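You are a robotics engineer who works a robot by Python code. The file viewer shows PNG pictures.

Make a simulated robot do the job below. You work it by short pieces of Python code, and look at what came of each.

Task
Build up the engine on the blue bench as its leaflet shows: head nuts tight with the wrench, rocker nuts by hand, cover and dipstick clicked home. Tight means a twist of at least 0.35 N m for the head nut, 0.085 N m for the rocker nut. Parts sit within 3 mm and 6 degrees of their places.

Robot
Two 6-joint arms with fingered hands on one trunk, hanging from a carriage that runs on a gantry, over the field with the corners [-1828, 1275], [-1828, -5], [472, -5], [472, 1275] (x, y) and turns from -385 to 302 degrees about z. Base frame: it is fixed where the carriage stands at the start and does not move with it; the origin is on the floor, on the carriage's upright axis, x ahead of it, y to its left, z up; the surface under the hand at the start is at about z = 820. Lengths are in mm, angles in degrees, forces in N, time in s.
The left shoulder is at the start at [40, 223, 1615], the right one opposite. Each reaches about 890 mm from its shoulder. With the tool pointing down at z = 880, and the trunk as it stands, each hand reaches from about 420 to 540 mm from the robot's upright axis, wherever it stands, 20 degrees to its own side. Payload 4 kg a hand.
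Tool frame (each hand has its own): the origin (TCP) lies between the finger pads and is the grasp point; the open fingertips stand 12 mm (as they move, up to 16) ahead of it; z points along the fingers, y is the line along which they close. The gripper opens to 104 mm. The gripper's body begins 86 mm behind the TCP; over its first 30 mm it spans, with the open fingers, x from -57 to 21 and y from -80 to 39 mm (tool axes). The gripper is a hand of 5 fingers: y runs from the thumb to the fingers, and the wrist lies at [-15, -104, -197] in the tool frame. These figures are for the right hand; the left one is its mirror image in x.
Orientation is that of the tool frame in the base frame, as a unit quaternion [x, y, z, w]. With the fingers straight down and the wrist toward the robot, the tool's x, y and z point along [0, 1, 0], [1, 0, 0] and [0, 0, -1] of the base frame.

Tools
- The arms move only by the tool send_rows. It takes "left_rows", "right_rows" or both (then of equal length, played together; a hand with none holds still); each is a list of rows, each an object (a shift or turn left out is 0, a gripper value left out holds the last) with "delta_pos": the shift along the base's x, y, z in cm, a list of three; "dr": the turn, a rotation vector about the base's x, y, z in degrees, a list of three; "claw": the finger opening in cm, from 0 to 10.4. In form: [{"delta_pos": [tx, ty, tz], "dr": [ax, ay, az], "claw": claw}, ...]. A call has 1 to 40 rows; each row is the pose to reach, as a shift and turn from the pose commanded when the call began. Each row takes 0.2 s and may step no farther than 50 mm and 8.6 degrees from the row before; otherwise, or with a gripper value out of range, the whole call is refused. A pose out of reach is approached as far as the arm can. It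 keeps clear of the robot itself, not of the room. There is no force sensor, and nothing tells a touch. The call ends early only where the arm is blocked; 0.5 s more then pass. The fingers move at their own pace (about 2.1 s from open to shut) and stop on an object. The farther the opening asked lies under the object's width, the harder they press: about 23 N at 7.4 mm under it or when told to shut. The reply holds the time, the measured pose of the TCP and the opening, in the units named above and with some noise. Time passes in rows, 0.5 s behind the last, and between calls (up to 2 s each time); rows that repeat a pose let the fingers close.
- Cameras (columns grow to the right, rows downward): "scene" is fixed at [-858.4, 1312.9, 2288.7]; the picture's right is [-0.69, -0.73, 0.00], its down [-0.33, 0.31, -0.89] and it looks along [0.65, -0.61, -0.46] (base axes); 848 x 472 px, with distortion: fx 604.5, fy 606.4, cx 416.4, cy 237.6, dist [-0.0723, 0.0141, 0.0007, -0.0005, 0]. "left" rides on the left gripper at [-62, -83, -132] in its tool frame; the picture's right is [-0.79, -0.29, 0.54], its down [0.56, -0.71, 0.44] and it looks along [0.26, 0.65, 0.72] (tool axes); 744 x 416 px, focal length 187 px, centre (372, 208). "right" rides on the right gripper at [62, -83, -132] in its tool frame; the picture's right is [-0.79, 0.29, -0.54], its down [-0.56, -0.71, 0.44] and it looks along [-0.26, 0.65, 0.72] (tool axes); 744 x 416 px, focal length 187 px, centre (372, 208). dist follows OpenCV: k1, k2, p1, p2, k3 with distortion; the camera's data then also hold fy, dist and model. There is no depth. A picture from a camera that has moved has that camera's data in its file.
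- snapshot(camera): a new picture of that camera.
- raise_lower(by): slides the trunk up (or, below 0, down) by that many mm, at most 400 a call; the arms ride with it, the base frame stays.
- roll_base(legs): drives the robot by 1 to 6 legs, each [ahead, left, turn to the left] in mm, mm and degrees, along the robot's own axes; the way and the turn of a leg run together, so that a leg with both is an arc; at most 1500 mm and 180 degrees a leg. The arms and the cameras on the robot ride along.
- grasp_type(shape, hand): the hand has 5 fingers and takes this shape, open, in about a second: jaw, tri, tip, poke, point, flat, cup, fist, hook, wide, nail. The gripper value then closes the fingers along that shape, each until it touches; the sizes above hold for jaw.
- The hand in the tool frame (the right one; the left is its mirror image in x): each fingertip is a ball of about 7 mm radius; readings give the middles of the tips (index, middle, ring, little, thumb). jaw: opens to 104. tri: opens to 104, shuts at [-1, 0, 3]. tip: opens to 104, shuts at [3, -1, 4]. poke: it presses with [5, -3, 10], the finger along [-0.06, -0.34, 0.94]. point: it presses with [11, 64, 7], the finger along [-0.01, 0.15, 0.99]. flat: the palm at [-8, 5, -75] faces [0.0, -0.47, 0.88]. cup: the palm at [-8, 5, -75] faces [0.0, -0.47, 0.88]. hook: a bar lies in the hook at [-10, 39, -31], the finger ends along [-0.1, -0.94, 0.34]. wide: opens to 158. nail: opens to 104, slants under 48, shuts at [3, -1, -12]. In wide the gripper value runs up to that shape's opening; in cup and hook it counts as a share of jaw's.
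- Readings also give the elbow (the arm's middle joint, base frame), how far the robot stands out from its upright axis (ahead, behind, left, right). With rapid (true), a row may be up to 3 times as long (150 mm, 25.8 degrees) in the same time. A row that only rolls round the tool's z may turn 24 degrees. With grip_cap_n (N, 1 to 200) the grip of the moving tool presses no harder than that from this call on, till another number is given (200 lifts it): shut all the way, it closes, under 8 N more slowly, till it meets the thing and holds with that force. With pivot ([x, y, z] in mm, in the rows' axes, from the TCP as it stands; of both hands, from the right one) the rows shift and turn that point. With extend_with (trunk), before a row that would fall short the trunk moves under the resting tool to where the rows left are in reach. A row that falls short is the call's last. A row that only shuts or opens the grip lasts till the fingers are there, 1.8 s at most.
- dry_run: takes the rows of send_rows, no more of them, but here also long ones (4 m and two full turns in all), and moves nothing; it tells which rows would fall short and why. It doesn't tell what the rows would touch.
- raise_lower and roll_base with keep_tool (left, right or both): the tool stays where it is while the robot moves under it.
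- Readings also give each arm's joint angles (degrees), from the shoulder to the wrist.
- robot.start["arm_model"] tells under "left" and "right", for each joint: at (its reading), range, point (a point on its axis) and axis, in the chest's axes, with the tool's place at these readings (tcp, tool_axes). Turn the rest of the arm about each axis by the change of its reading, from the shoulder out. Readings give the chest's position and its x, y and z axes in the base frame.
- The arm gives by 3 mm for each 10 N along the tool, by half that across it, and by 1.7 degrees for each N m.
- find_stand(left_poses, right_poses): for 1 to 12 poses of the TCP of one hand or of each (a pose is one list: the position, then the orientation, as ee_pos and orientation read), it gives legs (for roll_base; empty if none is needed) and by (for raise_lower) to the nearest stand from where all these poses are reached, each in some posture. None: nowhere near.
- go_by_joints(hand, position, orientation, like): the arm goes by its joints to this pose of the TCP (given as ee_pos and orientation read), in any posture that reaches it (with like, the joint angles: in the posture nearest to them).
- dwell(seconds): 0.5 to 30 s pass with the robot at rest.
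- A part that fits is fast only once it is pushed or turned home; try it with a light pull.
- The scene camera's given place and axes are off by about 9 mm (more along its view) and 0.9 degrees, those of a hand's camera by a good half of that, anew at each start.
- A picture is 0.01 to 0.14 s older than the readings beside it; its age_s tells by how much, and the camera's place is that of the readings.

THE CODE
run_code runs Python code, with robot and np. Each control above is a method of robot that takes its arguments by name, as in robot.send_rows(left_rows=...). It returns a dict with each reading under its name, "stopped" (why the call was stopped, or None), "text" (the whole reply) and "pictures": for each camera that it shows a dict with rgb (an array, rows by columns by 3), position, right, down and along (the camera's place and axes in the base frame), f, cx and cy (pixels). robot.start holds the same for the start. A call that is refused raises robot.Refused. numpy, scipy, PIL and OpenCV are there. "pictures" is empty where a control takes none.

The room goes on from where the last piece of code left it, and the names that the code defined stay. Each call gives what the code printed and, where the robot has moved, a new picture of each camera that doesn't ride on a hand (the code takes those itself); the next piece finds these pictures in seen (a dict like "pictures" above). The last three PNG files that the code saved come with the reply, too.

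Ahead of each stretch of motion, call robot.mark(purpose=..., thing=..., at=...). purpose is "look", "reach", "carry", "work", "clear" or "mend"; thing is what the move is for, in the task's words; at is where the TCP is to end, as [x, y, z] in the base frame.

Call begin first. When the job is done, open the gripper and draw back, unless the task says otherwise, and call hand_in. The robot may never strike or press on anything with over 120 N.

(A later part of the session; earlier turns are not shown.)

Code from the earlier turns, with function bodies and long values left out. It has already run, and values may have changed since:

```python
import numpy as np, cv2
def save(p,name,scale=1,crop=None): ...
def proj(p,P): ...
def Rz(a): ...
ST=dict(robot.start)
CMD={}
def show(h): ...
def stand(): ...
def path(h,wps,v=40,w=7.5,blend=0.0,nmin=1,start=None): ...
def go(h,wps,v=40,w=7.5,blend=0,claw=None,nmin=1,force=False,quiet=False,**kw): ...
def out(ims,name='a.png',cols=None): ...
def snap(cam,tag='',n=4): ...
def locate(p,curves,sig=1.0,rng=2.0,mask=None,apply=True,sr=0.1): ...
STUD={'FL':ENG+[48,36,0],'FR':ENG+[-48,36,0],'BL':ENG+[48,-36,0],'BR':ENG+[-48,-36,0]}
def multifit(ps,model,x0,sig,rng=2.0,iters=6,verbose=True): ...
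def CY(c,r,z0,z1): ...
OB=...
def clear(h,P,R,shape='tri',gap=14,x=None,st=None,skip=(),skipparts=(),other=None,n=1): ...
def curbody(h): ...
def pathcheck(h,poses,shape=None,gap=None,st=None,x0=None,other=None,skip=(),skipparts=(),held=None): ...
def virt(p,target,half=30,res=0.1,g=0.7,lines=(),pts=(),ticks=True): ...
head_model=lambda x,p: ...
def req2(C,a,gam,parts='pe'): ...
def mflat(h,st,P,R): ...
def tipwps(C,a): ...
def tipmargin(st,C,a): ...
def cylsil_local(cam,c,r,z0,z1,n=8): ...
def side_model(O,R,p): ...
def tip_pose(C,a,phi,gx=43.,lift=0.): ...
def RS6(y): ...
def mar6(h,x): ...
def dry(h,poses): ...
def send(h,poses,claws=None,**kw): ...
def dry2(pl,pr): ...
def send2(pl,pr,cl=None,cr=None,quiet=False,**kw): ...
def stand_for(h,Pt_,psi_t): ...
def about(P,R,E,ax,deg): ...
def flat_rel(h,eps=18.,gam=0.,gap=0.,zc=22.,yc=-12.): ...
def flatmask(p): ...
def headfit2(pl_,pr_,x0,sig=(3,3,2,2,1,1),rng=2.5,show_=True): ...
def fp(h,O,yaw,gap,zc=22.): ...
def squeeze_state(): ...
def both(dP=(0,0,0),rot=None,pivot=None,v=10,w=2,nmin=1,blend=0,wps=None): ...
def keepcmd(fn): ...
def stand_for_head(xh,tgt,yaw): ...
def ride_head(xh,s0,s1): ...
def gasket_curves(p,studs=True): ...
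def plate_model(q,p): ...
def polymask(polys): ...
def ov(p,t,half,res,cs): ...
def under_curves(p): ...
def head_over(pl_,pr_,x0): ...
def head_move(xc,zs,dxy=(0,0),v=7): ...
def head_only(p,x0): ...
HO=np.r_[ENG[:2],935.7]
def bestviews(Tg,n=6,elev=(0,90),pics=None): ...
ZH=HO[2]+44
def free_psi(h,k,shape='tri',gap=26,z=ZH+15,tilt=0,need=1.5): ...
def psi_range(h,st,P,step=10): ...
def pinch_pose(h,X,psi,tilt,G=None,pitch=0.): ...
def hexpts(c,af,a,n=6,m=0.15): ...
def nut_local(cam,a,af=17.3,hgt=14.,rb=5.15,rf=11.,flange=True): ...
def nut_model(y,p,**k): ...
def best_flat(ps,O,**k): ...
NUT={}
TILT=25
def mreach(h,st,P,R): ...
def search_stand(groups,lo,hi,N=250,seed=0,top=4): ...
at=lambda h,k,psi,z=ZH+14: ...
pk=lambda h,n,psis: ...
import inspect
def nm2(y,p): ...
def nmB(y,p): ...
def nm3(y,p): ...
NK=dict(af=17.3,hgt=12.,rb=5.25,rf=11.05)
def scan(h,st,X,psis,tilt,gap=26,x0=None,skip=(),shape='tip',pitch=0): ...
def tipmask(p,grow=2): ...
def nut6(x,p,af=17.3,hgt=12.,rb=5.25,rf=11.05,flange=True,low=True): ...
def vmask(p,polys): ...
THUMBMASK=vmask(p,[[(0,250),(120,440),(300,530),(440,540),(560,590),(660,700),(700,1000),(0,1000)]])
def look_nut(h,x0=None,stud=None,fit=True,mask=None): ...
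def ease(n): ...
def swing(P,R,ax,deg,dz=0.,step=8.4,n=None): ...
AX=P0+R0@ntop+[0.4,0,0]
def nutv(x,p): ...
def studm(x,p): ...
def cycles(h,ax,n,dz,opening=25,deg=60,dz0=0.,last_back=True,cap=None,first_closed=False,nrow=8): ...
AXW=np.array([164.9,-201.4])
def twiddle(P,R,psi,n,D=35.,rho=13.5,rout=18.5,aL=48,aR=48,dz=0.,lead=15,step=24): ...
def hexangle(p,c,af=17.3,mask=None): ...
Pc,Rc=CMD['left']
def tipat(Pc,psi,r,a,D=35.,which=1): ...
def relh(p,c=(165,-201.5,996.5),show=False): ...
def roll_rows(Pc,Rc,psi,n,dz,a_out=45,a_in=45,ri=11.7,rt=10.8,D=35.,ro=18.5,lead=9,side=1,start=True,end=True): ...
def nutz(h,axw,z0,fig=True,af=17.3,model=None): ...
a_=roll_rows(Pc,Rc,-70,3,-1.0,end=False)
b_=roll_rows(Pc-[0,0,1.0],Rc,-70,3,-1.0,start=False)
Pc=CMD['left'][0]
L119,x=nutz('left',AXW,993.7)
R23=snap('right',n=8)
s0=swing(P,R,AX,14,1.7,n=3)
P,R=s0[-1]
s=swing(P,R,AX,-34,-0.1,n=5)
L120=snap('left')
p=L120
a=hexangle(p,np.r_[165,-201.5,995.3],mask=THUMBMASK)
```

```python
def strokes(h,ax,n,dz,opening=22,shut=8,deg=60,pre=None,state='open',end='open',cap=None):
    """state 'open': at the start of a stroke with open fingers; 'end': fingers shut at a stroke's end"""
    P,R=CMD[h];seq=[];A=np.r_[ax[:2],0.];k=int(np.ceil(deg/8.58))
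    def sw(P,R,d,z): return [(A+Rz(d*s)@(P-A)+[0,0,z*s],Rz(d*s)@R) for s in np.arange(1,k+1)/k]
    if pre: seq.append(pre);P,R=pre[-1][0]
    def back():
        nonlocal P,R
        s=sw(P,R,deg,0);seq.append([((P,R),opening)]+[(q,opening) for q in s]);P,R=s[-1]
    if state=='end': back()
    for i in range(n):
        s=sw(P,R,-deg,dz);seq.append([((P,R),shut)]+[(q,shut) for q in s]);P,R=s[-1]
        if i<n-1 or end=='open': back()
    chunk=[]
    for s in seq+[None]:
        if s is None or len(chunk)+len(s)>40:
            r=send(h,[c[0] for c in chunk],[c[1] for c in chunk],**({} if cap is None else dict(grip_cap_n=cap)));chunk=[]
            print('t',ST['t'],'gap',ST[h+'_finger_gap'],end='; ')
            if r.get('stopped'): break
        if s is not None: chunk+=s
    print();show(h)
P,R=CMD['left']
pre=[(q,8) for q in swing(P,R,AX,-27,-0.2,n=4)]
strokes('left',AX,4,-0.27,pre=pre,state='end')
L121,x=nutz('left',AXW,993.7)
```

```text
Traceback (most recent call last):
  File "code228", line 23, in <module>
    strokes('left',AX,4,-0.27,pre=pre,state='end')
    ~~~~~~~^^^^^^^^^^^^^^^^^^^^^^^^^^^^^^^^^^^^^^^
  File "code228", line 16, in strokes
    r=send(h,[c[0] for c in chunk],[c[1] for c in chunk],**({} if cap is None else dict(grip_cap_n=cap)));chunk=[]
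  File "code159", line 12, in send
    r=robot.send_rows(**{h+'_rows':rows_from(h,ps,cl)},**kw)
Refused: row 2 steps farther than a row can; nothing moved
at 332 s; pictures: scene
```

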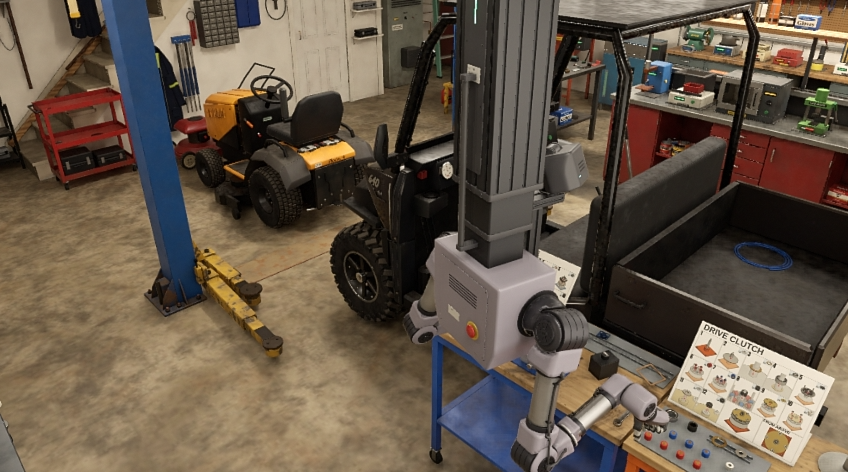

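```python
def strokes(h,ax,n,dz,opening=22,shut=8,deg=60,pre=None,state='open',end='open',cap=None):
    """state 'open': at the start of a stroke with open fingers; 'end': fingers shut at a stroke's end"""
    P,R=CMD[h];seq=[];A=np.r_[ax[:2],0.];k=int(np.ceil(deg/8.58+0.55))
    ss=np.ones(k);ss[-1]=0.45;ss=np.cumsum(ss)/ss.sum()
    def sw(P,R,d,z): return [(A+Rz(d*s)@(P-A)+[0,0,z*s],Rz(d*s)@R) for s in ss]
    if pre: seq.append(pre);P,R=pre[-1][0]
    def back():
        nonlocal P,R
        s=sw(P,R,deg,0);seq.append([((P,R),opening)]+[(q,opening) for q in s]);P,R=s[-1]
    if state=='end': back()
    for i in range(n):
        s=sw(P,R,-deg,dz);seq.append([((P,R),shut)]+[(q,shut) for q in s]);P,R=s[-1]
        if i<n-1 or end=='open': back()
    chunk=[]
    for s in seq+[None]:
        if s is None or len(chunk)+len(s)>40:
            r=send(h,[c[0] for c in chunk],[c[1] for c in chunk],**({} if cap is None else dict(grip_cap_n=cap)));chunk=[]
            print('t',ST['t'],'gap',ST[h+'_finger_gap'],end='; ')
            if r.get('stopped'): break
        if s is not None: chunk+=s
    print();show(h)
P,R=CMD['left']
pre=[(q,8) for q in swing(P,R,AX,-26,-0.2,n=4)]
strokes('left',AX,5,-0.27,pre=pre,state='end')
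L121,x=nutz('left',AXW,993.7)
```

```text
t 343.8 gap 14.2; t 354.5 gap 15.6; t 362.9 gap 21.2; 
left t 362.9 P [ 164.6 -199.9  993.3] err [-1.8 -0.9  0.7] rerr [ 0.2 -0.   0.1] psi -42.9 tilt 24.9 gap 21.2 q [-13.7  -1.3 118.1 -19.1 -70.2  69.4]
fit [ 0.22  2.67  0.63 -0.01 -0.07 -0.11] sd [0.23 0.33 0.31 0.12 0.06 0.07] n 162 / 185 med 0.21
tool by camera [ 166.8 -198.5  992.8] minus reading [ 2.2  1.4 -0.5] minus cmd [0.3 0.5 0.2]
fit [ 164.89 -201.37  994.36    7.51] sd [0.14 0.13 0.44 1.72] med [0.18]
tips-nut [-2.   0.5 -2.8] top in tool [-3.8  0.5 -0.1]
at 363 s; pictures: scene, a.png
```

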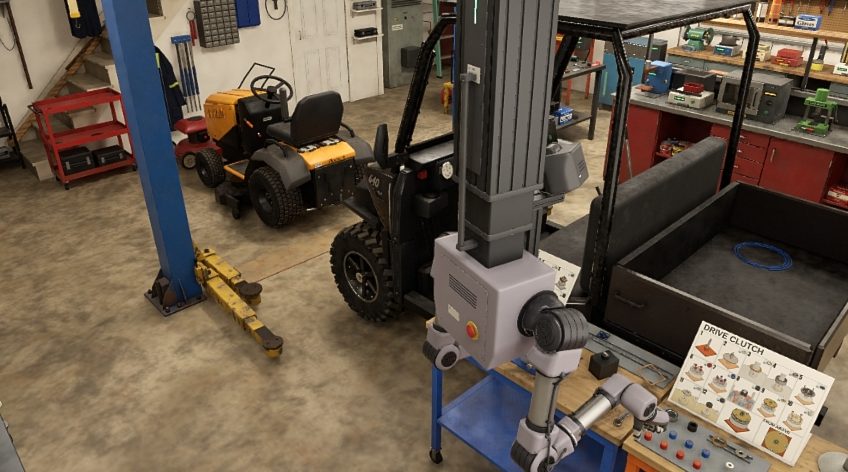

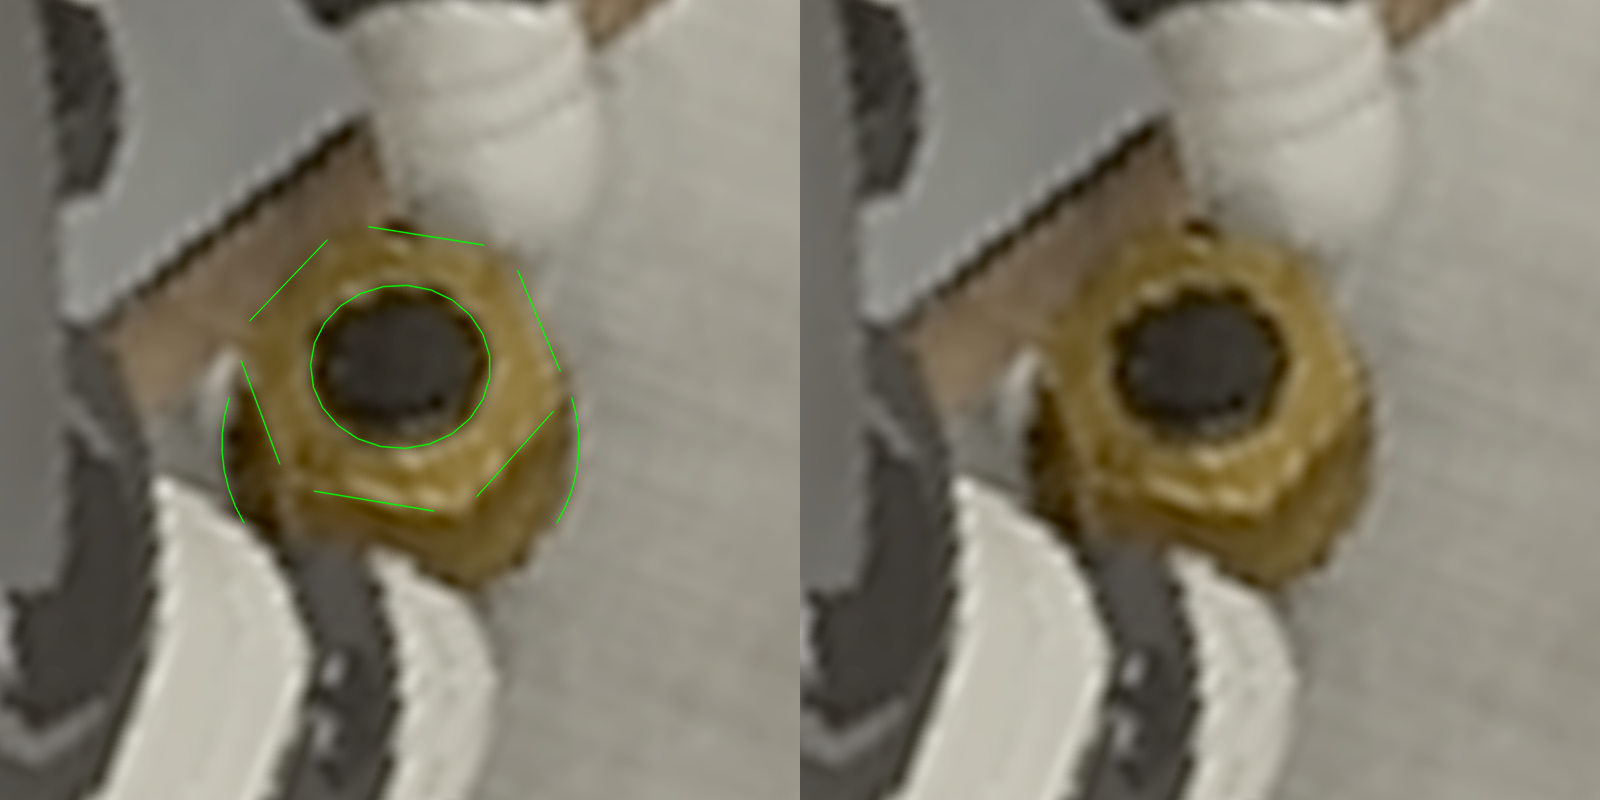

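```python
P,R=CMD['left'];s0=swing(P,R,AX,-14,1.0,n=3);Pc,Rc=s0[-1]
ps_=roll_rows(Pc,Rc,-70,3,-1.0)
ps_=[(ps_[0][0]*0.4+s0[0][0]*0.6,s0[0][1]),(ps_[0][0],s0[1][1])]+ps_[1:]
print(len(ps_))
send('left',ps_);show('left');Pc=CMD['left'][0]
L122,x=nutz('left',AXW,993.4)
```

```text
40
left t 371.4 P [ 166.3 -198.7  993.2] err [-0.8  0.8  0.6] rerr [-0.2 -0.1  0.1] psi -56.9 tilt 25.0 gap 21.3 q [-15.4   6.6 120.3  -5.1 -67.6  59.6]
fit [ 0.82  1.56 -1.07  0.06  0.04 -0.05] sd [0.26 0.31 0.36 0.11 0.07 0.07] n 162 / 184 med 0.21
tool by camera [ 167.3 -198.6  993. ] minus reading [ 1.   0.1 -0.2] minus cmd [0.2 0.9 0.4]
fit [ 164.95 -201.32  993.82   54.22] sd [0.11 0.16 0.43 1.69] med [0.14]
tips-nut [-2.3  1.4 -2.7] top in tool [-3.5  1.   0.6]
at 371 s; pictures: scene, a.png
```

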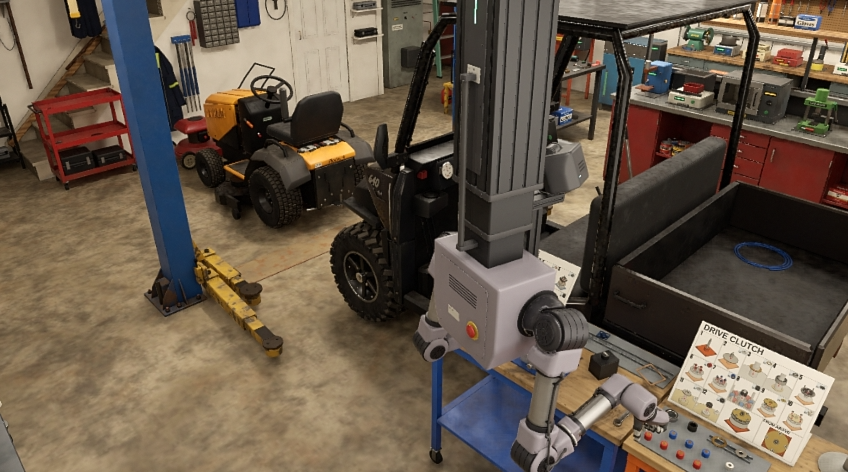

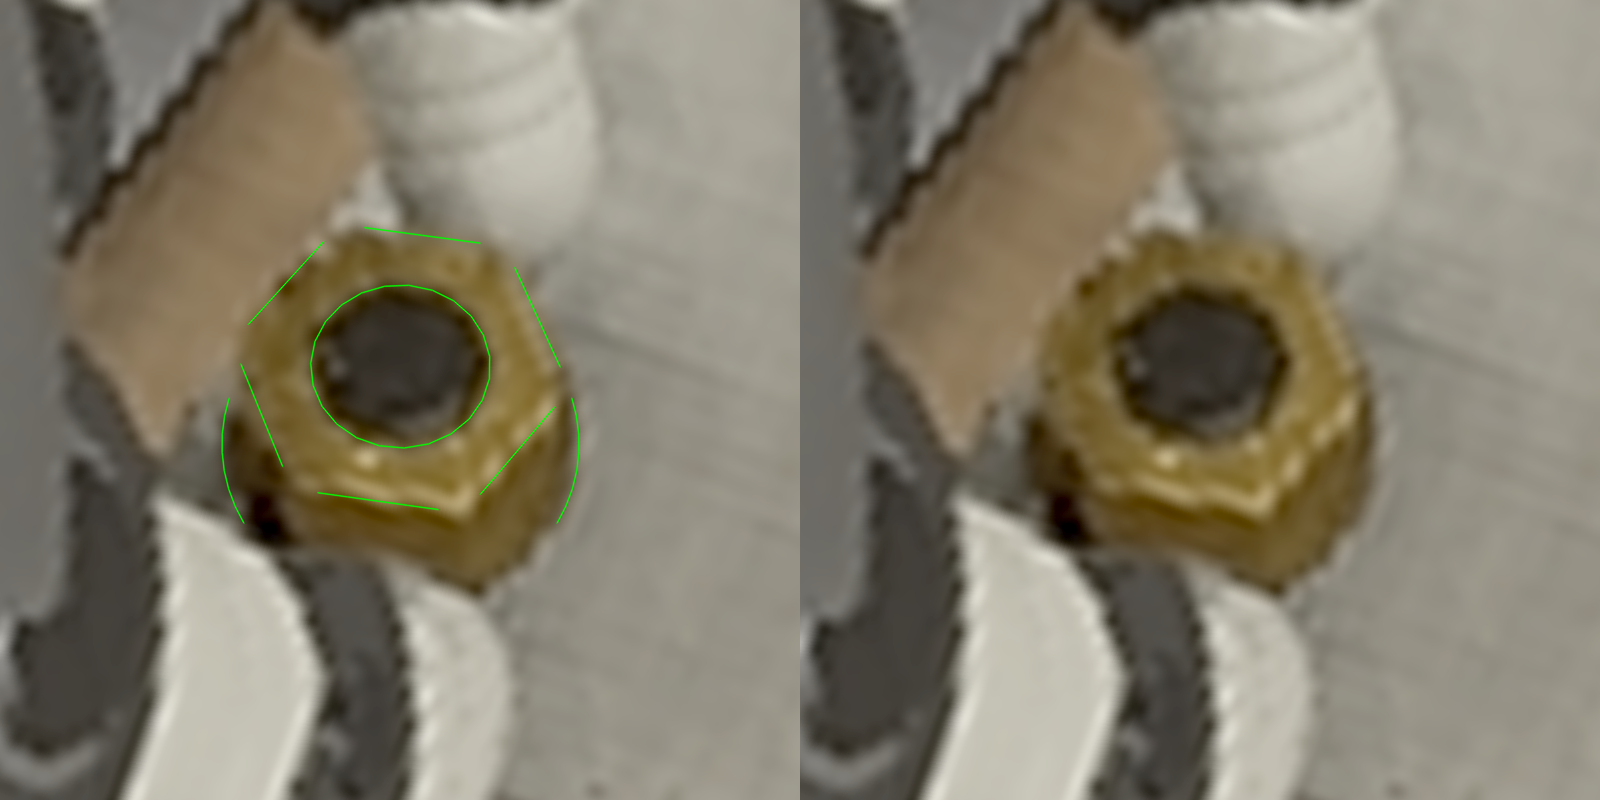

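```python
Pc=CMD['left'][0]+[0,0,0.6]
ps_=roll_rows(Pc,Rc,-70,5,-1.5,a_out=60,a_in=58,lead=6,rt=10.5)
print(len(ps_),pathcheck('left',ps_,'tip',22,skip=('studFL','head')))
send('left',ps_[:36]);send('left',ps_[36:]);show('left');Pc=CMD['left'][0]
L123,x=nutz('left',AXW,992.5)
```

```text
73 {'margin': 13.1, 'clear': (6.5, 'plat', 'indextip', 64), 'jump': 3, 'n': 73, 'x': array([-15.4,   6.7, 120. ,  -4.9, -67.5,  59.5])}
left t 387.0 P [ 166.6 -199.5  992.3] err [-0.5 -0.   0.6] rerr [-0.2  0.1  0.3] psi -56.8 tilt 25.1 gap 19.6 q [-15.6   6.6 120.1  -5.2 -67.2  59.7]
fit [ 1.13  1.97  0.29  0.06  0.03 -0.09] sd [0.25 0.31 0.35 0.11 0.07 0.07] n 160 / 183 med 0.2
tool by camera [ 167.4 -198.7  991.8] minus reading [ 0.8  0.8 -0.5] minus cmd [0.3 0.8 0.1]
fit [ 164.85 -201.44  992.2    38.19] sd [0.11 0.15 0.43 1.63] med [0.14]
tips-nut [-1.7  1.5 -2.4] top in tool [-3.5  0.9  1.1]
at 387 s; pictures: scene, a.png
```

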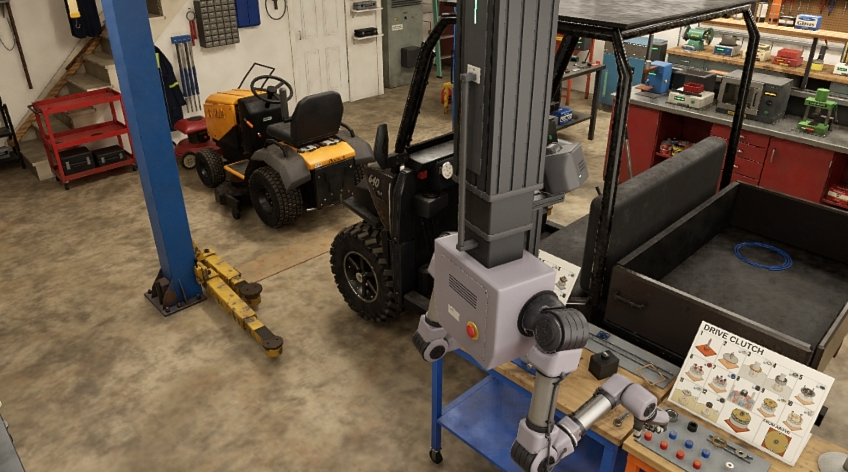

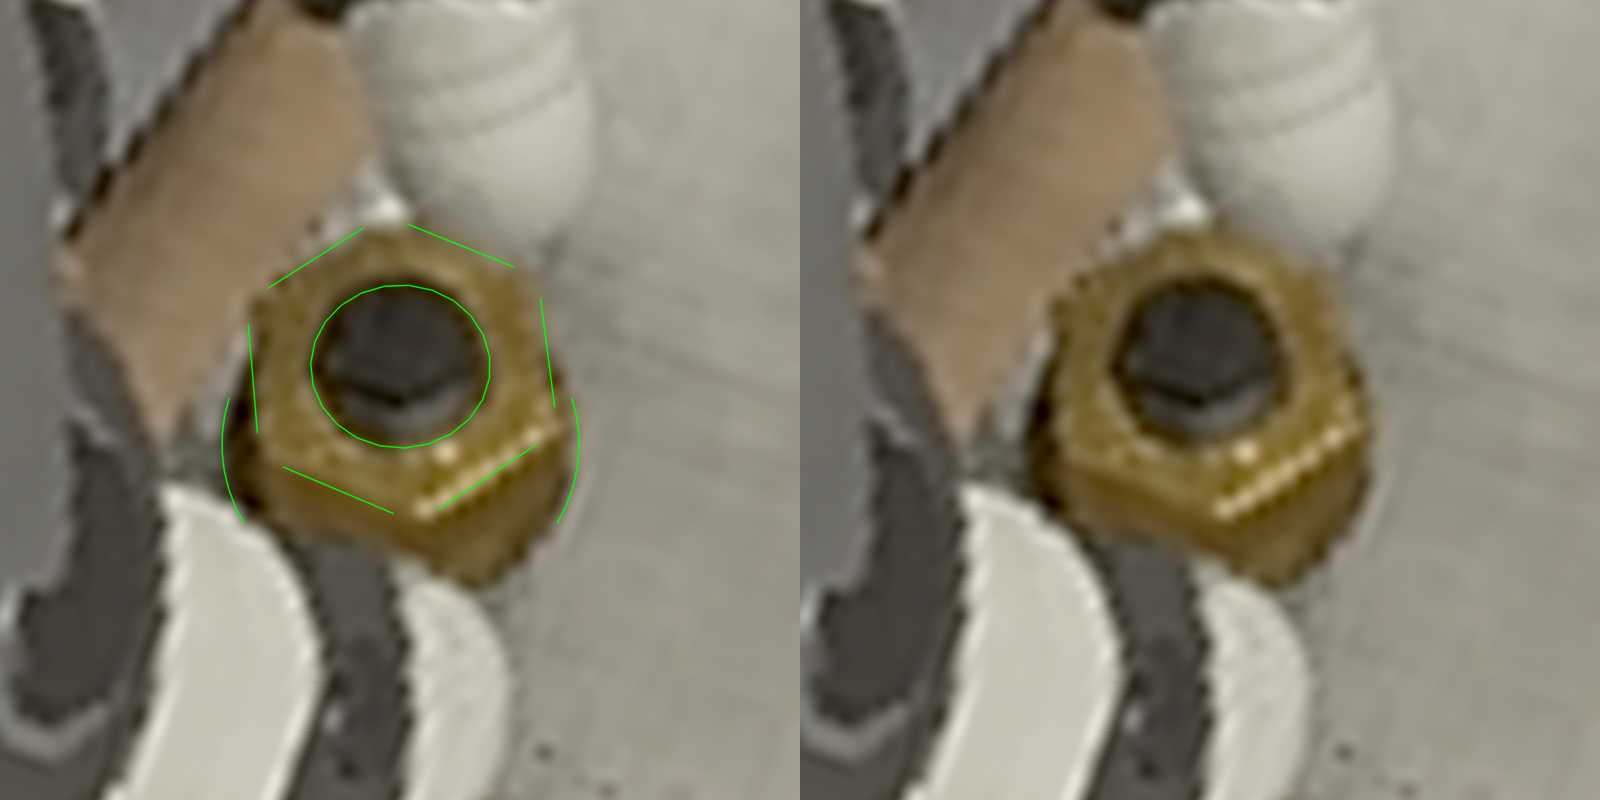

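```python
Pc=CMD['left'][0]
ps_=roll_rows(Pc,Rc,-70,2,-0.4,a_out=60,a_in=58,lead=6,rt=10.5)
send('left',ps_);show('left');Pc=CMD['left'][0]
L124,x=nutz('left',AXW,991.8)
```

```text
left t 393.7 P [ 167.2 -202.   992.2] err [ 0.1 -2.5  0.9] rerr [-0.2  0.1  0.3] psi -56.8 tilt 25.1 gap 23.2 q [-15.4   6.7 119.9  -5.1 -67.3  59.7]
fit [ 1.1  -0.02 -1.1   0.04  0.06 -0.04] sd [0.26 0.31 0.35 0.11 0.07 0.07] n 163 / 184 med 0.22
tool by camera [ 167.8 -199.9  991.5] minus reading [ 0.6  2.1 -0.7] minus cmd [ 0.7 -0.4  0.2]
fit [ 164.82 -201.46  991.62   24.68] sd [0.11 0.16 0.44 1.63] med [0.16]
tips-nut [-1.5 -0.4 -2.2] top in tool [-3.1 -0.2  1.3]
at 394 s; pictures: scene, a.png
```

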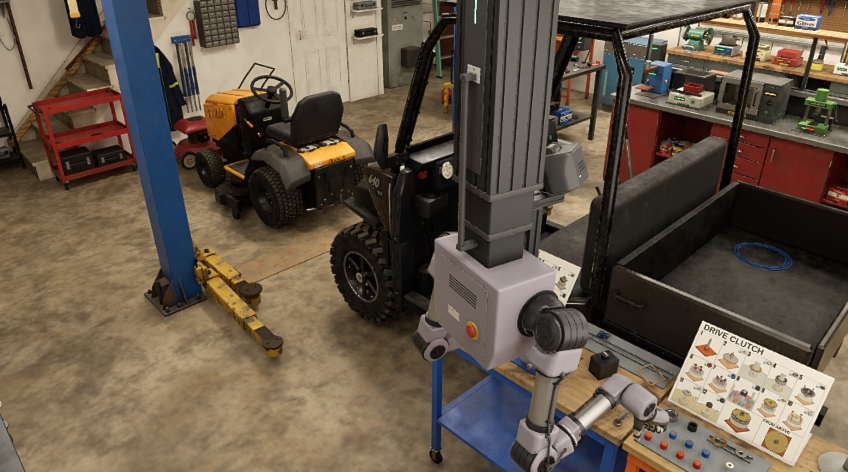

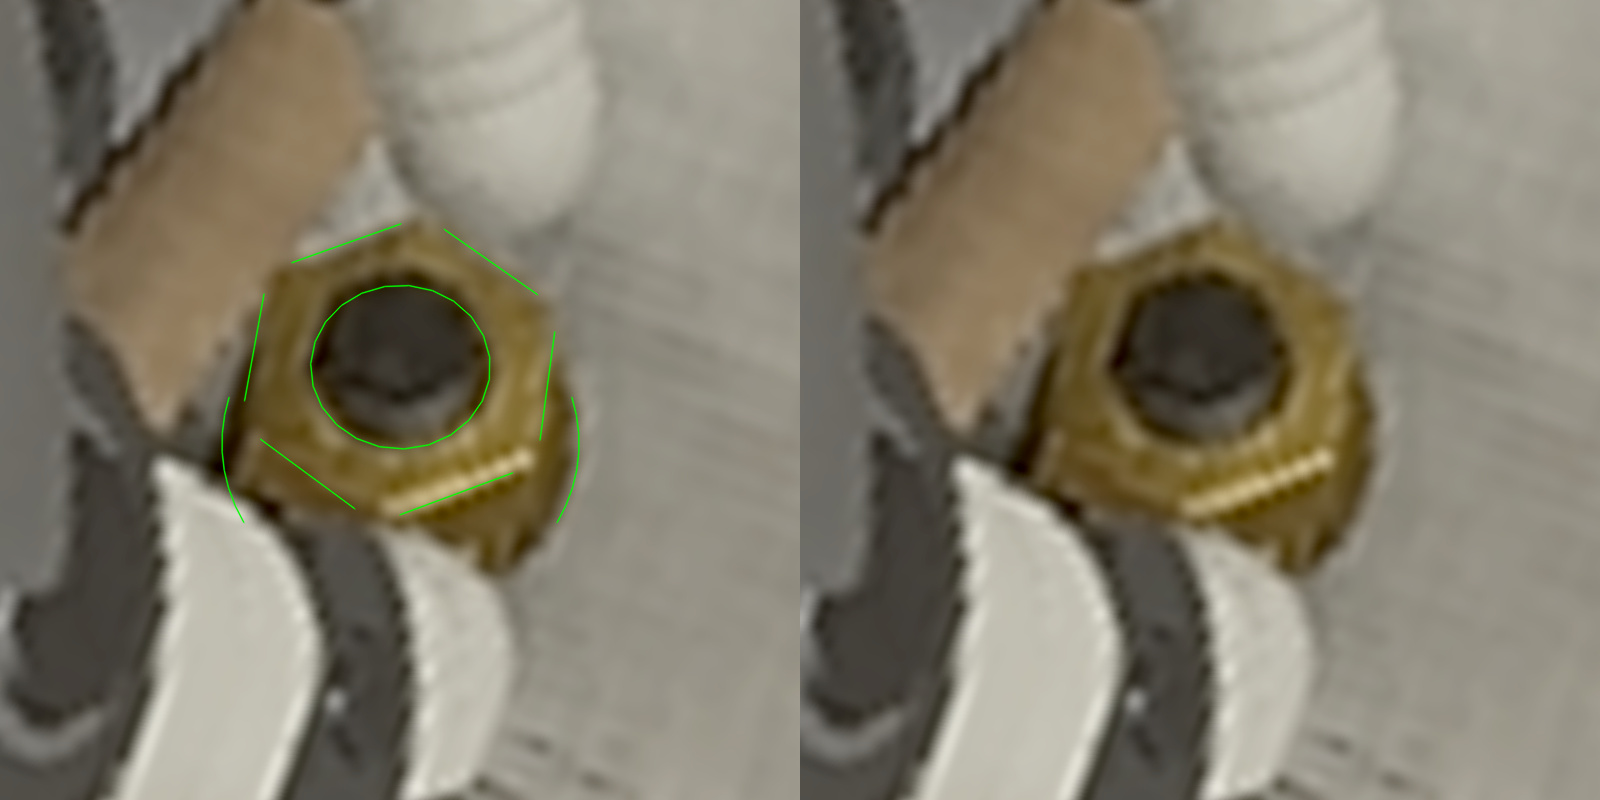

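```python
P,R=CMD['left'];s0=swing(P,R,AX,-22,-0.3,n=4);P,R=s0[-1]
s=swing(P,R,AX,-26,0,n=5)
send('left',s0+[(P,R)]+s,[23]*4+[0]*6);show('left')
L125=snap('left');p=L125;Pt,Rt=locate(p,head_model(np.r_[HO,0,0,0],p),sig=1.5,rng=2.0,mask=tipmask(p),sr=0.15)
a=hexangle(p,np.r_[164.9,-201.4,991.7],mask=THUMBMASK);print(a,ST['left_fingertips'][0],ST['left_fingertips'][4])
out([virt(p,[165,-201.5,987],half=24,res=0.06,lines=[q for q,_ in nutv([164.9,-201.4,991.7,a],p)]),virt(p,[165,-201.5,987],half=24,res=0.06)],'a.png')
```

```text
left t 397.1 P [ 168.9 -204.2  991.8] err [ 0.8 -2.   0.8] rerr [-0.3 -0.1  0.5] psi -104.6 tilt 24.8 gap 12.6 q [-11.2  31.4 115.4  45.4 -64.4  18.6]
fit [ 2.43  0.48 -0.4   0.11  0.06 -0.06] sd [0.32 0.32 0.48 0.1  0.1  0.09] n 124 / 144 med 0.19
tool by camera [ 169.3 -204.   991.1] minus reading [ 0.4  0.2 -0.7] minus cmd [ 1.2 -1.8  0.1]
14.0 [-6.3, 12.4, 3.5] [-1.0, -15.2, 2.6]
at 397 s; pictures: scene, a.png
```

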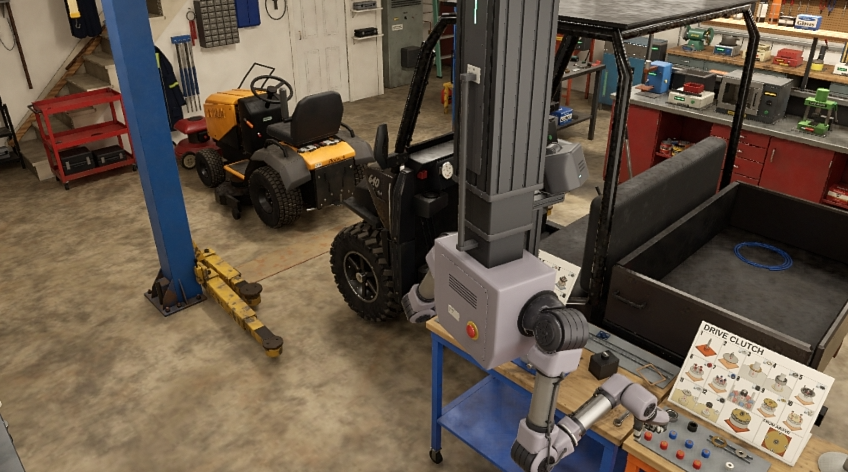

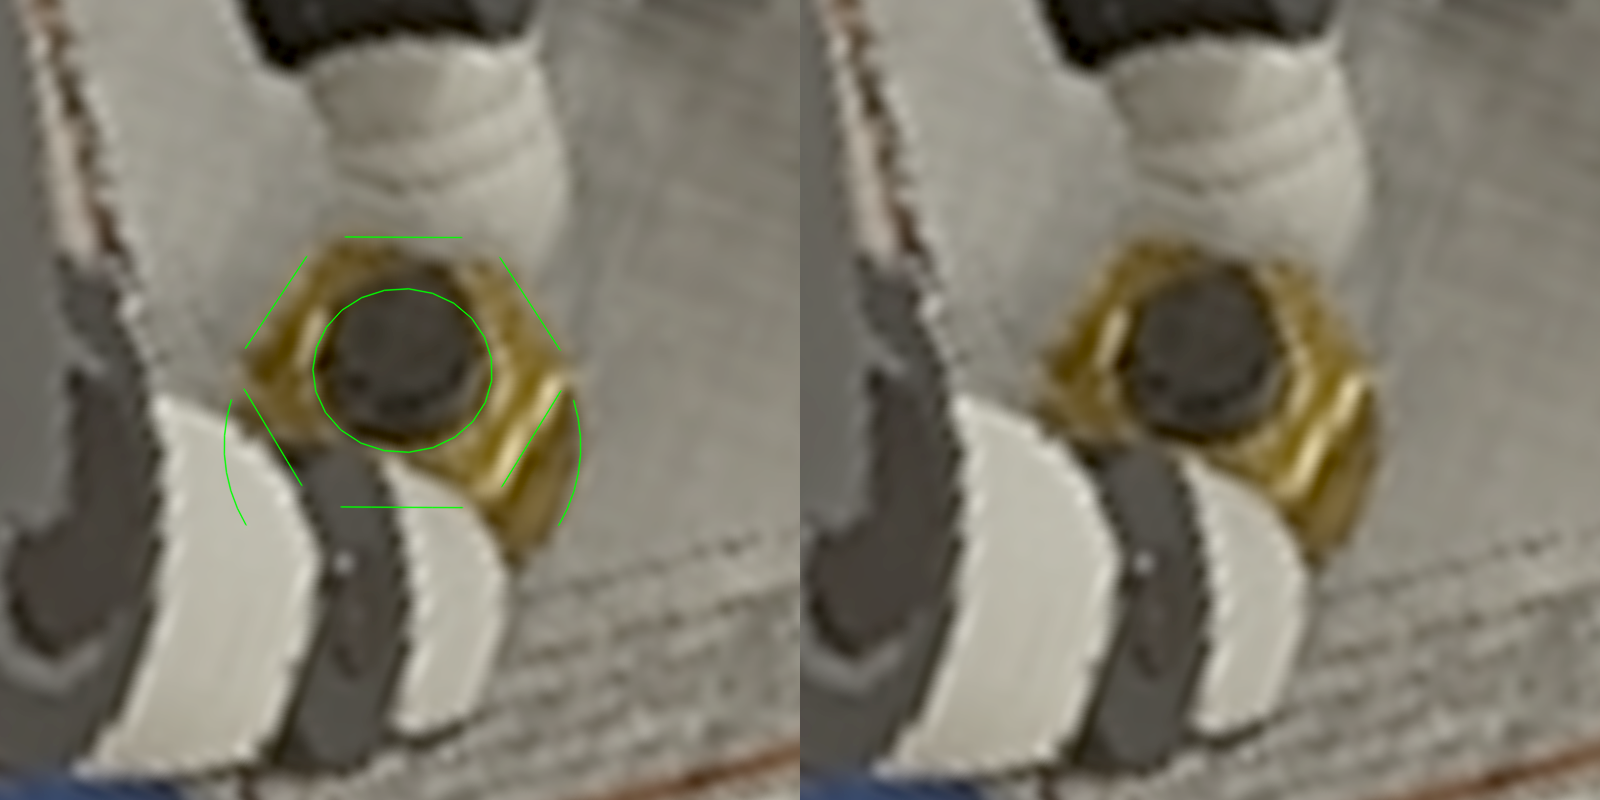

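```python
NANG={'FL':14.}
OB['nutFL']=CY(164.9,-201.3,11,ZH,996.3) if False else None
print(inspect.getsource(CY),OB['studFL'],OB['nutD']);OB.pop('nutFL')
AXS={k:STUD[k][:2]+[0.8,0.1] for k in STUD}
G0=np.array([-3.4,0.3,1.2])   # the nut's top centre in the tool when pinched
def nutpose(h,X,psi,tilt=25):
    s=1 if h=='left' else -1
    return pinch_pose(h,X,psi,tilt,G=G0*[s,1,1])
for psi in (-80,-90,-100,-110):
    Pc_,Rc_=nutpose('left',np.r_[AXS['BL'],991.7+0.5],psi)
    for ao,ai in ((60,58),(80,40),(90,30),(100,20)):
        ps_=roll_rows(Pc_,Rc_,psi,1,0,a_out=ao,a_in=ai,lead=6,rt=10.5)
        x0=mreach('left',stand(),Pc_,Rc_)[1]
        c=pathcheck('left',ps_,'tip',22,skip=('studBL','head'),x0=x0);print(psi,ao,ai,c['margin'],c['clear'],c['n'])
```

```text
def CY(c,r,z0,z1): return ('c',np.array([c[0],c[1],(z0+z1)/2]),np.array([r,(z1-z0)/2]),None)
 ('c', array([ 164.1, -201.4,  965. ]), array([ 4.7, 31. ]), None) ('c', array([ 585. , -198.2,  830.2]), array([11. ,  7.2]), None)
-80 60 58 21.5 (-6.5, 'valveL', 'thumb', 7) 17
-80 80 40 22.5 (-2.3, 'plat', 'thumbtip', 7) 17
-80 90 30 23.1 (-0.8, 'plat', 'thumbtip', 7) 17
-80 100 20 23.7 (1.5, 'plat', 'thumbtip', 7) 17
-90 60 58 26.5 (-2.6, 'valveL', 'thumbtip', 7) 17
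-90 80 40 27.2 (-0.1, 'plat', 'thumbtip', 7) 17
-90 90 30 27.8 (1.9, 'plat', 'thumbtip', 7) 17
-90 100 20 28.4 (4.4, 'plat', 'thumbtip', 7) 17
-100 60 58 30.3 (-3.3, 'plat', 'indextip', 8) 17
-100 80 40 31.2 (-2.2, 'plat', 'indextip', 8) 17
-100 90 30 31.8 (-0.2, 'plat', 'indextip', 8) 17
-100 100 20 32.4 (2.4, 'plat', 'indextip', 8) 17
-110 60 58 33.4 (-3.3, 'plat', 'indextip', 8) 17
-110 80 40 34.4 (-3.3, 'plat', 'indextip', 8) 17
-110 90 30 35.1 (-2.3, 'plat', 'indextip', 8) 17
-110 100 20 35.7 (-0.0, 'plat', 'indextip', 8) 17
at 397 s; pictures: none, as the robot has not moved
```

```python
OB['nutFL']=CY(AXS['FL'],11,ZH,996.3);OB['nutD']=CY(NUT['nutD'][:2],11,824,836.5)
y=NUT['nutD'];PSI_D=-67
Pg,Rg=pinch_pose('left',np.r_[y[:2],824.5+9.4],PSI_D,TILT)
robot.mark(purpose='reach',thing='head nut',at=[float(v) for v in Pg])
P0,R0=CMD['left']
Pm,Rm_=pinch_pose('left',[330,-195,1020],-92,TILT)
ps_=path('left',[(P0+[4,0,28],R0),(Pm,Rm_),(Pg+[-20,0,75],Rg),(Pg+[0,0,18],Rg)],v=40,blend=10)
print(pathcheck('left',ps_,'tip',28,skip=('studFL','head','nutFL','nutD'),other=curbody('right')),dry('left',ps_))
print(clear('left',Pg,Rg,'tip',26,x=mreach('left',stand(),Pg,Rg)[1],st=stand(),skip=('nutD',),n=4),mreach('left',stand(),Pg,Rg))
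for P,R in ps_[:5]: print(P)
```

```text
{'margin': -12.1, 'clear': (13.3, 'valveL', 'index', 0), 'jump': 68, 'n': 14, 'x': array([ 11.7,  44.9,   2. , -49.8,  40.3, 117.3])} (False, "left hand would fall short: row 5, 6 (row 5: the arm can't take that pose from this posture; short by 18.0 mm and 3.0 degrees; another posture of the arm reaches the last pose; with extend_with the robot looks for a place from which the rows are in reach)")
[(2.9, 'tray', 'thumbtip'), (5.2, 'table', 'indextip'), (70.1, 'nutA', 'thumbtip'), (145.2, 'holder', 'thumb')] (np.float64(-0.5612055587764828), array([  7.2,  49. ,  25.8, 105.5, -32.8, -27.1]))
[ 171.1 -202.2 1010.9]
[ 207.5 -200.7 1019.6]
[ 247.8 -199.  1020.3]
[ 288.1 -197.4 1021. ]
[ 328.4 -195.7 1021.5]
at 397 s; pictures: scene
```

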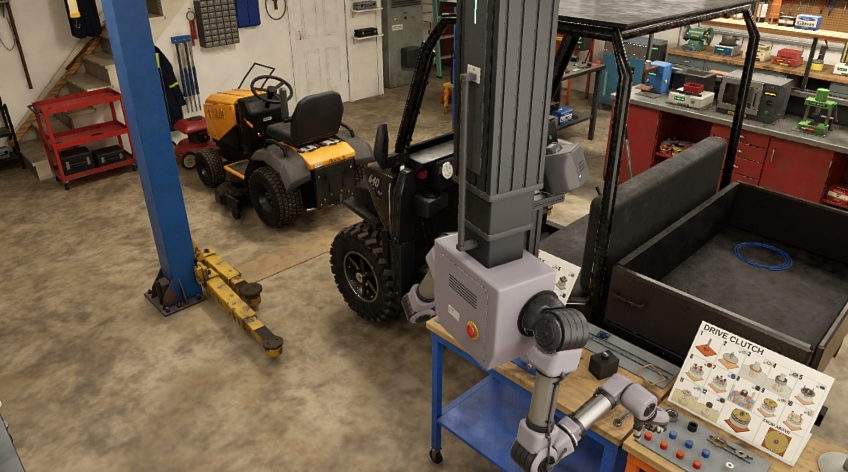

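```python
st_=stand()
for psi in (-67,-7):
    for tilt in (10,25,35):
        Pg,Rg=pinch_pose('left',np.r_[y[:2],824.5+9.4],psi,tilt);m,x=mreach('left',st_,Pg,Rg);print(psi,tilt,round(m,1),np.round(x),clear('left',Pg,Rg,'tip',26,x=x,st=st_,skip=('nutD','tray'),n=2))
for psi in (-67,-7):
  Pg,Rg=pinch_pose('left',np.r_[y[:2],824.5+9.4],psi,TILT)
  for pm in (-75,-60,-45):
    Pm,Rm_=pinch_pose('left',[300,-215,1015],pm,TILT)
    ps_=path('left',[(P0+[4,0,26],R0),(Pm,Rm_),(Pg+[-20,0,75],Rg),(Pg+[0,0,18],Rg)],v=40,blend=10)
    print(psi,pm,pathcheck('left',ps_,'tip',28,skip=('studFL','head','nutFL','nutD')),dry('left',ps_)[0])
```

```text
-67 10 9.6 [ -8.  45.  52.  48. -22.  29.] [(5.3, 'table', 'indextip'), (67.1, 'nutA', 'thumb')]
-67 25 -0.6 [  7.  49.  26. 105. -33. -27.] [(5.2, 'table', 'indextip'), (70.1, 'nutA', 'thumbtip')]
-67 35 -11.0 [ 21.  48.   2. 118. -51. -45.] [(5.1, 'table', 'indextip'), (70.4, 'nutA', 'thumbtip')]
-7 10 14.8 [  1.  36.  50.  -0. -54. 111.] [(5.3, 'table', 'indextip'), (51.6, 'nutA', 'thumb')]
-7 25 17.4 [ -9.  37.  55.  -3. -40. 128.] [(5.2, 'table', 'indextip'), (51.1, 'nutA', 'thumb')]
-7 35 15.8 [-12.  36.  52. -14. -28. 146.] [(5.1, 'table', 'indextip'), (50.7, 'nutA', 'thumb')]
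-67 -75 {'margin': 22.9, 'clear': (13.0, 'valveL', 'index', 0), 'jump': 26, 'n': 17, 'x': array([ -4. ,  51.5,  41.7, 100.5, -28.2, -11.5])} True
-67 -60 {'margin': 22.7, 'clear': (13.0, 'valveL', 'index', 0), 'jump': 31, 'n': 19, 'x': array([ -4. ,  51.5,  41.7, 100.5, -28.2, -11.5])} True
-67 -45 {'margin': 21.7, 'clear': (13.0, 'valveL', 'index', 0), 'jump': 36, 'n': 21, 'x': array([ -4. ,  51.5,  41.7, 100.5, -28.2, -11.5])} True
-7 -75 {'margin': 23.8, 'clear': (13.7, 'valveL', 'index', 0), 'jump': 13, 'n': 18, 'x': array([-12.1,  39.1,  61. ,  -0.7, -43.5, 129.1])} True
-7 -60 {'margin': 22.7, 'clear': (13.0, 'valveL', 'index', 0), 'jump': 10, 'n': 19, 'x': array([-12.1,  39.1,  61. ,  -0.7, -43.5, 129.1])} True
-7 -45 {'margin': 21.7, 'clear': (13.0, 'valveL', 'index', 0), 'jump': 10, 'n': 21, 'x': array([-12.1,  39.1,  61. ,  -0.7, -43.5, 129.1])} True
at 397 s; pictures: scene
```

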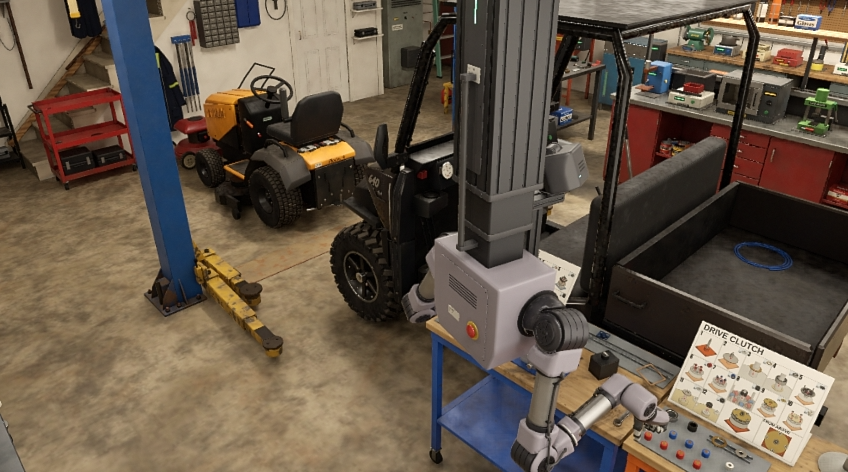

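```python
PSI_D=-7
Pg,Rg=pinch_pose('left',np.r_[y[:2],824.5+9.4],PSI_D,TILT)
Pm,Rm_=pinch_pose('left',[300,-215,1015],-75,TILT)
ps_=path('left',[(P0+[4,0,26],R0),(Pm,Rm_),(Pg+[-20,0,75],Rg),(Pg+[0,0,18],Rg)],v=40,blend=10)
ps_=[(P0,R0),(P0+[0.5,0,7],R0)]+ps_
robot.mark(purpose='reach',thing='head nut',at=[float(v) for v in Pg])
send('left',ps_,[24,24]+[28]*(len(ps_)-2));show('left')
L126=snap('left');p=L126;p['mask']=None
a=hexangle(p,y[:3]+[0,0,12]);print(a)
yD=multifit([p],lambda y,p:nut_model(y,p,flange=False,**NK),np.r_[y[:3],-8.3],[2,2,0.05,5],rng=2)
out([ov(p,y[:3]+[0,0,7],32,0.08,nut_model(yD,p,**NK))],'c.png');save(p,'a.png',1.5)
```

```text
left t 402.4 P [ 587.5 -192.   854.4] err [-0.5  1.2  0.7] rerr [0.1 0.2 0. ] psi 6.1 tilt 24.9 gap 26.4 q [-12.   39.2  61.1  -0.2 -43.6 128.6]
54.0
fit [ 587.62 -197.25  824.5    -5.29] sd [0.09 0.09 0.05 1.83] med [0.18]
at 402 s; pictures: scene, c.png, a.png
```

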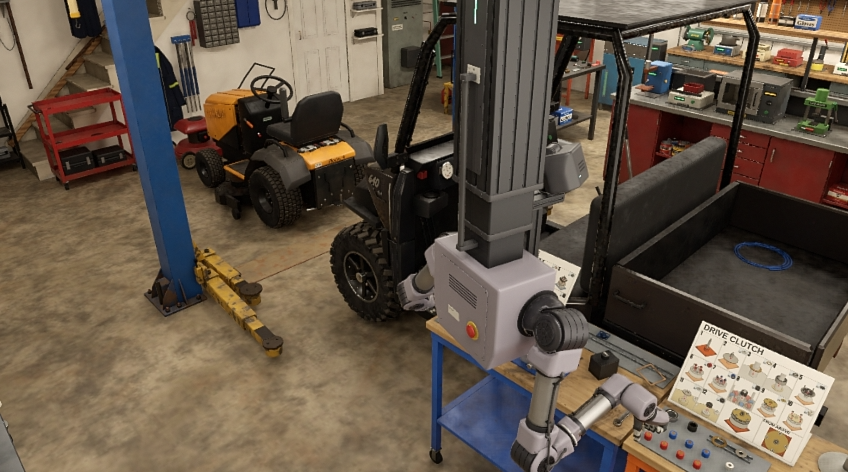

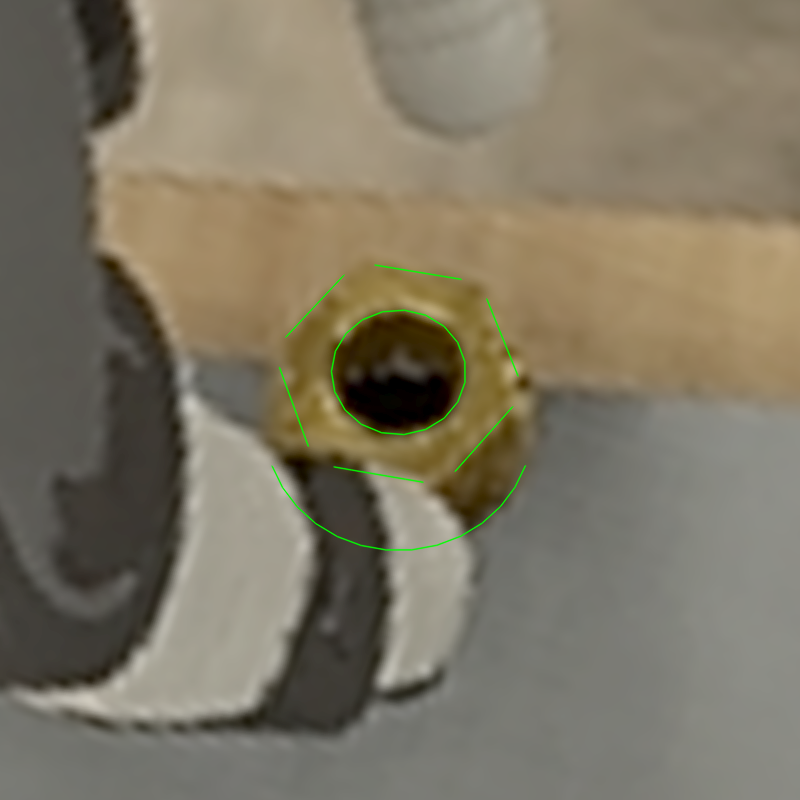

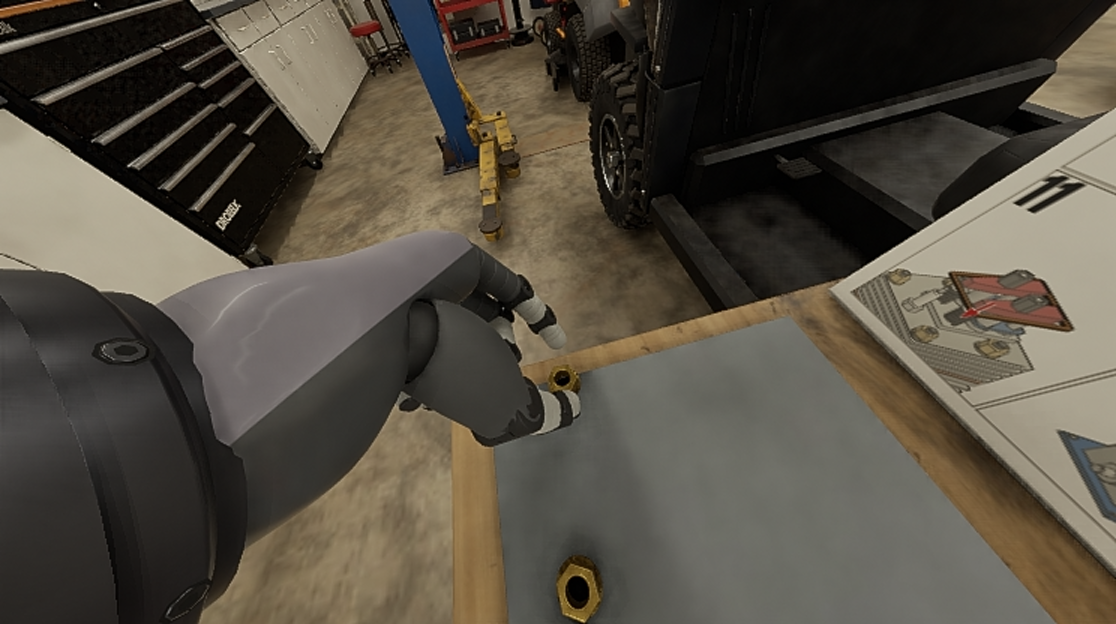

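```python
ONES=np.ones((416,744),np.uint8)*255
p=L126
Pt,Rt=locate(p,nut_model(NUT['nutA'],p,**NK)+nut_model(NUT['nutD'],p,flange=False,**NK),sig=1.2,rng=1.5,mask=ONES,sr=0.15)
yD=multifit([p],lambda y,p:nut_model(y,p,flange=False,**NK),np.r_[y[:3],-6],[2,2,0.05,5],rng=1.5)
e=Pt-p['cmd'][0]
Pg,Rg=nutpose('left',np.r_[yD[:2],836.5],-4)
print(Pg-e-CMD['left'][0])
go('left',[(Pg-e,Rg)],v=10,claw=24)
L127=snap('left');p=L127
Pt,Rt=locate(p,nut_model(NUT['nutA'],p,**NK)+nut_model(yD,p,flange=False,**NK),sig=1.2,rng=1.5,mask=ONES,sr=0.15)
print('top in tool',Rt.T@(yD[:3]+[0,0,12]-Pt))
out([ov(p,y[:3]+[0,0,7],32,0.08,nut_model(yD,p,**NK))],'c.png')
```

```text
fit [-0.34 -0.24  0.19  0.01  0.04  0.03] sd [0.43 0.42 0.19 0.14 0.13 0.05] n 115 / 119 med 0.19
tool by camera [ 587.3 -192.7  853.3] minus reading [-0.2 -0.7 -1.1] minus cmd [-0.7  0.5 -0.5]
fit [ 587.2  -197.41  824.5    -4.9 ] sd [0.09 0.09 0.05 1.8 ] med [0.17]
[ -0.9  -1.2 -17. ]
left t 403.4 P [ 586.  -195.4  835.5] err [-1.1 -1.  -1.2] rerr [ 0.3  0.3 -0.3] psi 8.7 tilt 24.7 gap 24.2 q [ -7.4  36.5  54.6  -3.  -42.5 129.5]
fit [-0.7  -0.29 -0.64  0.01  0.09  0.06] sd [0.4  0.38 0.19 0.14 0.13 0.05] n 102 / 107 med 0.21
tool by camera [ 587.1 -195.   835.6] minus reading [1.1 0.4 0.1] minus cmd [ 0.  -0.6 -1.1]
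top in tool [-2.5 -0.3  0.2]
at 403 s; pictures: scene, c.png
```

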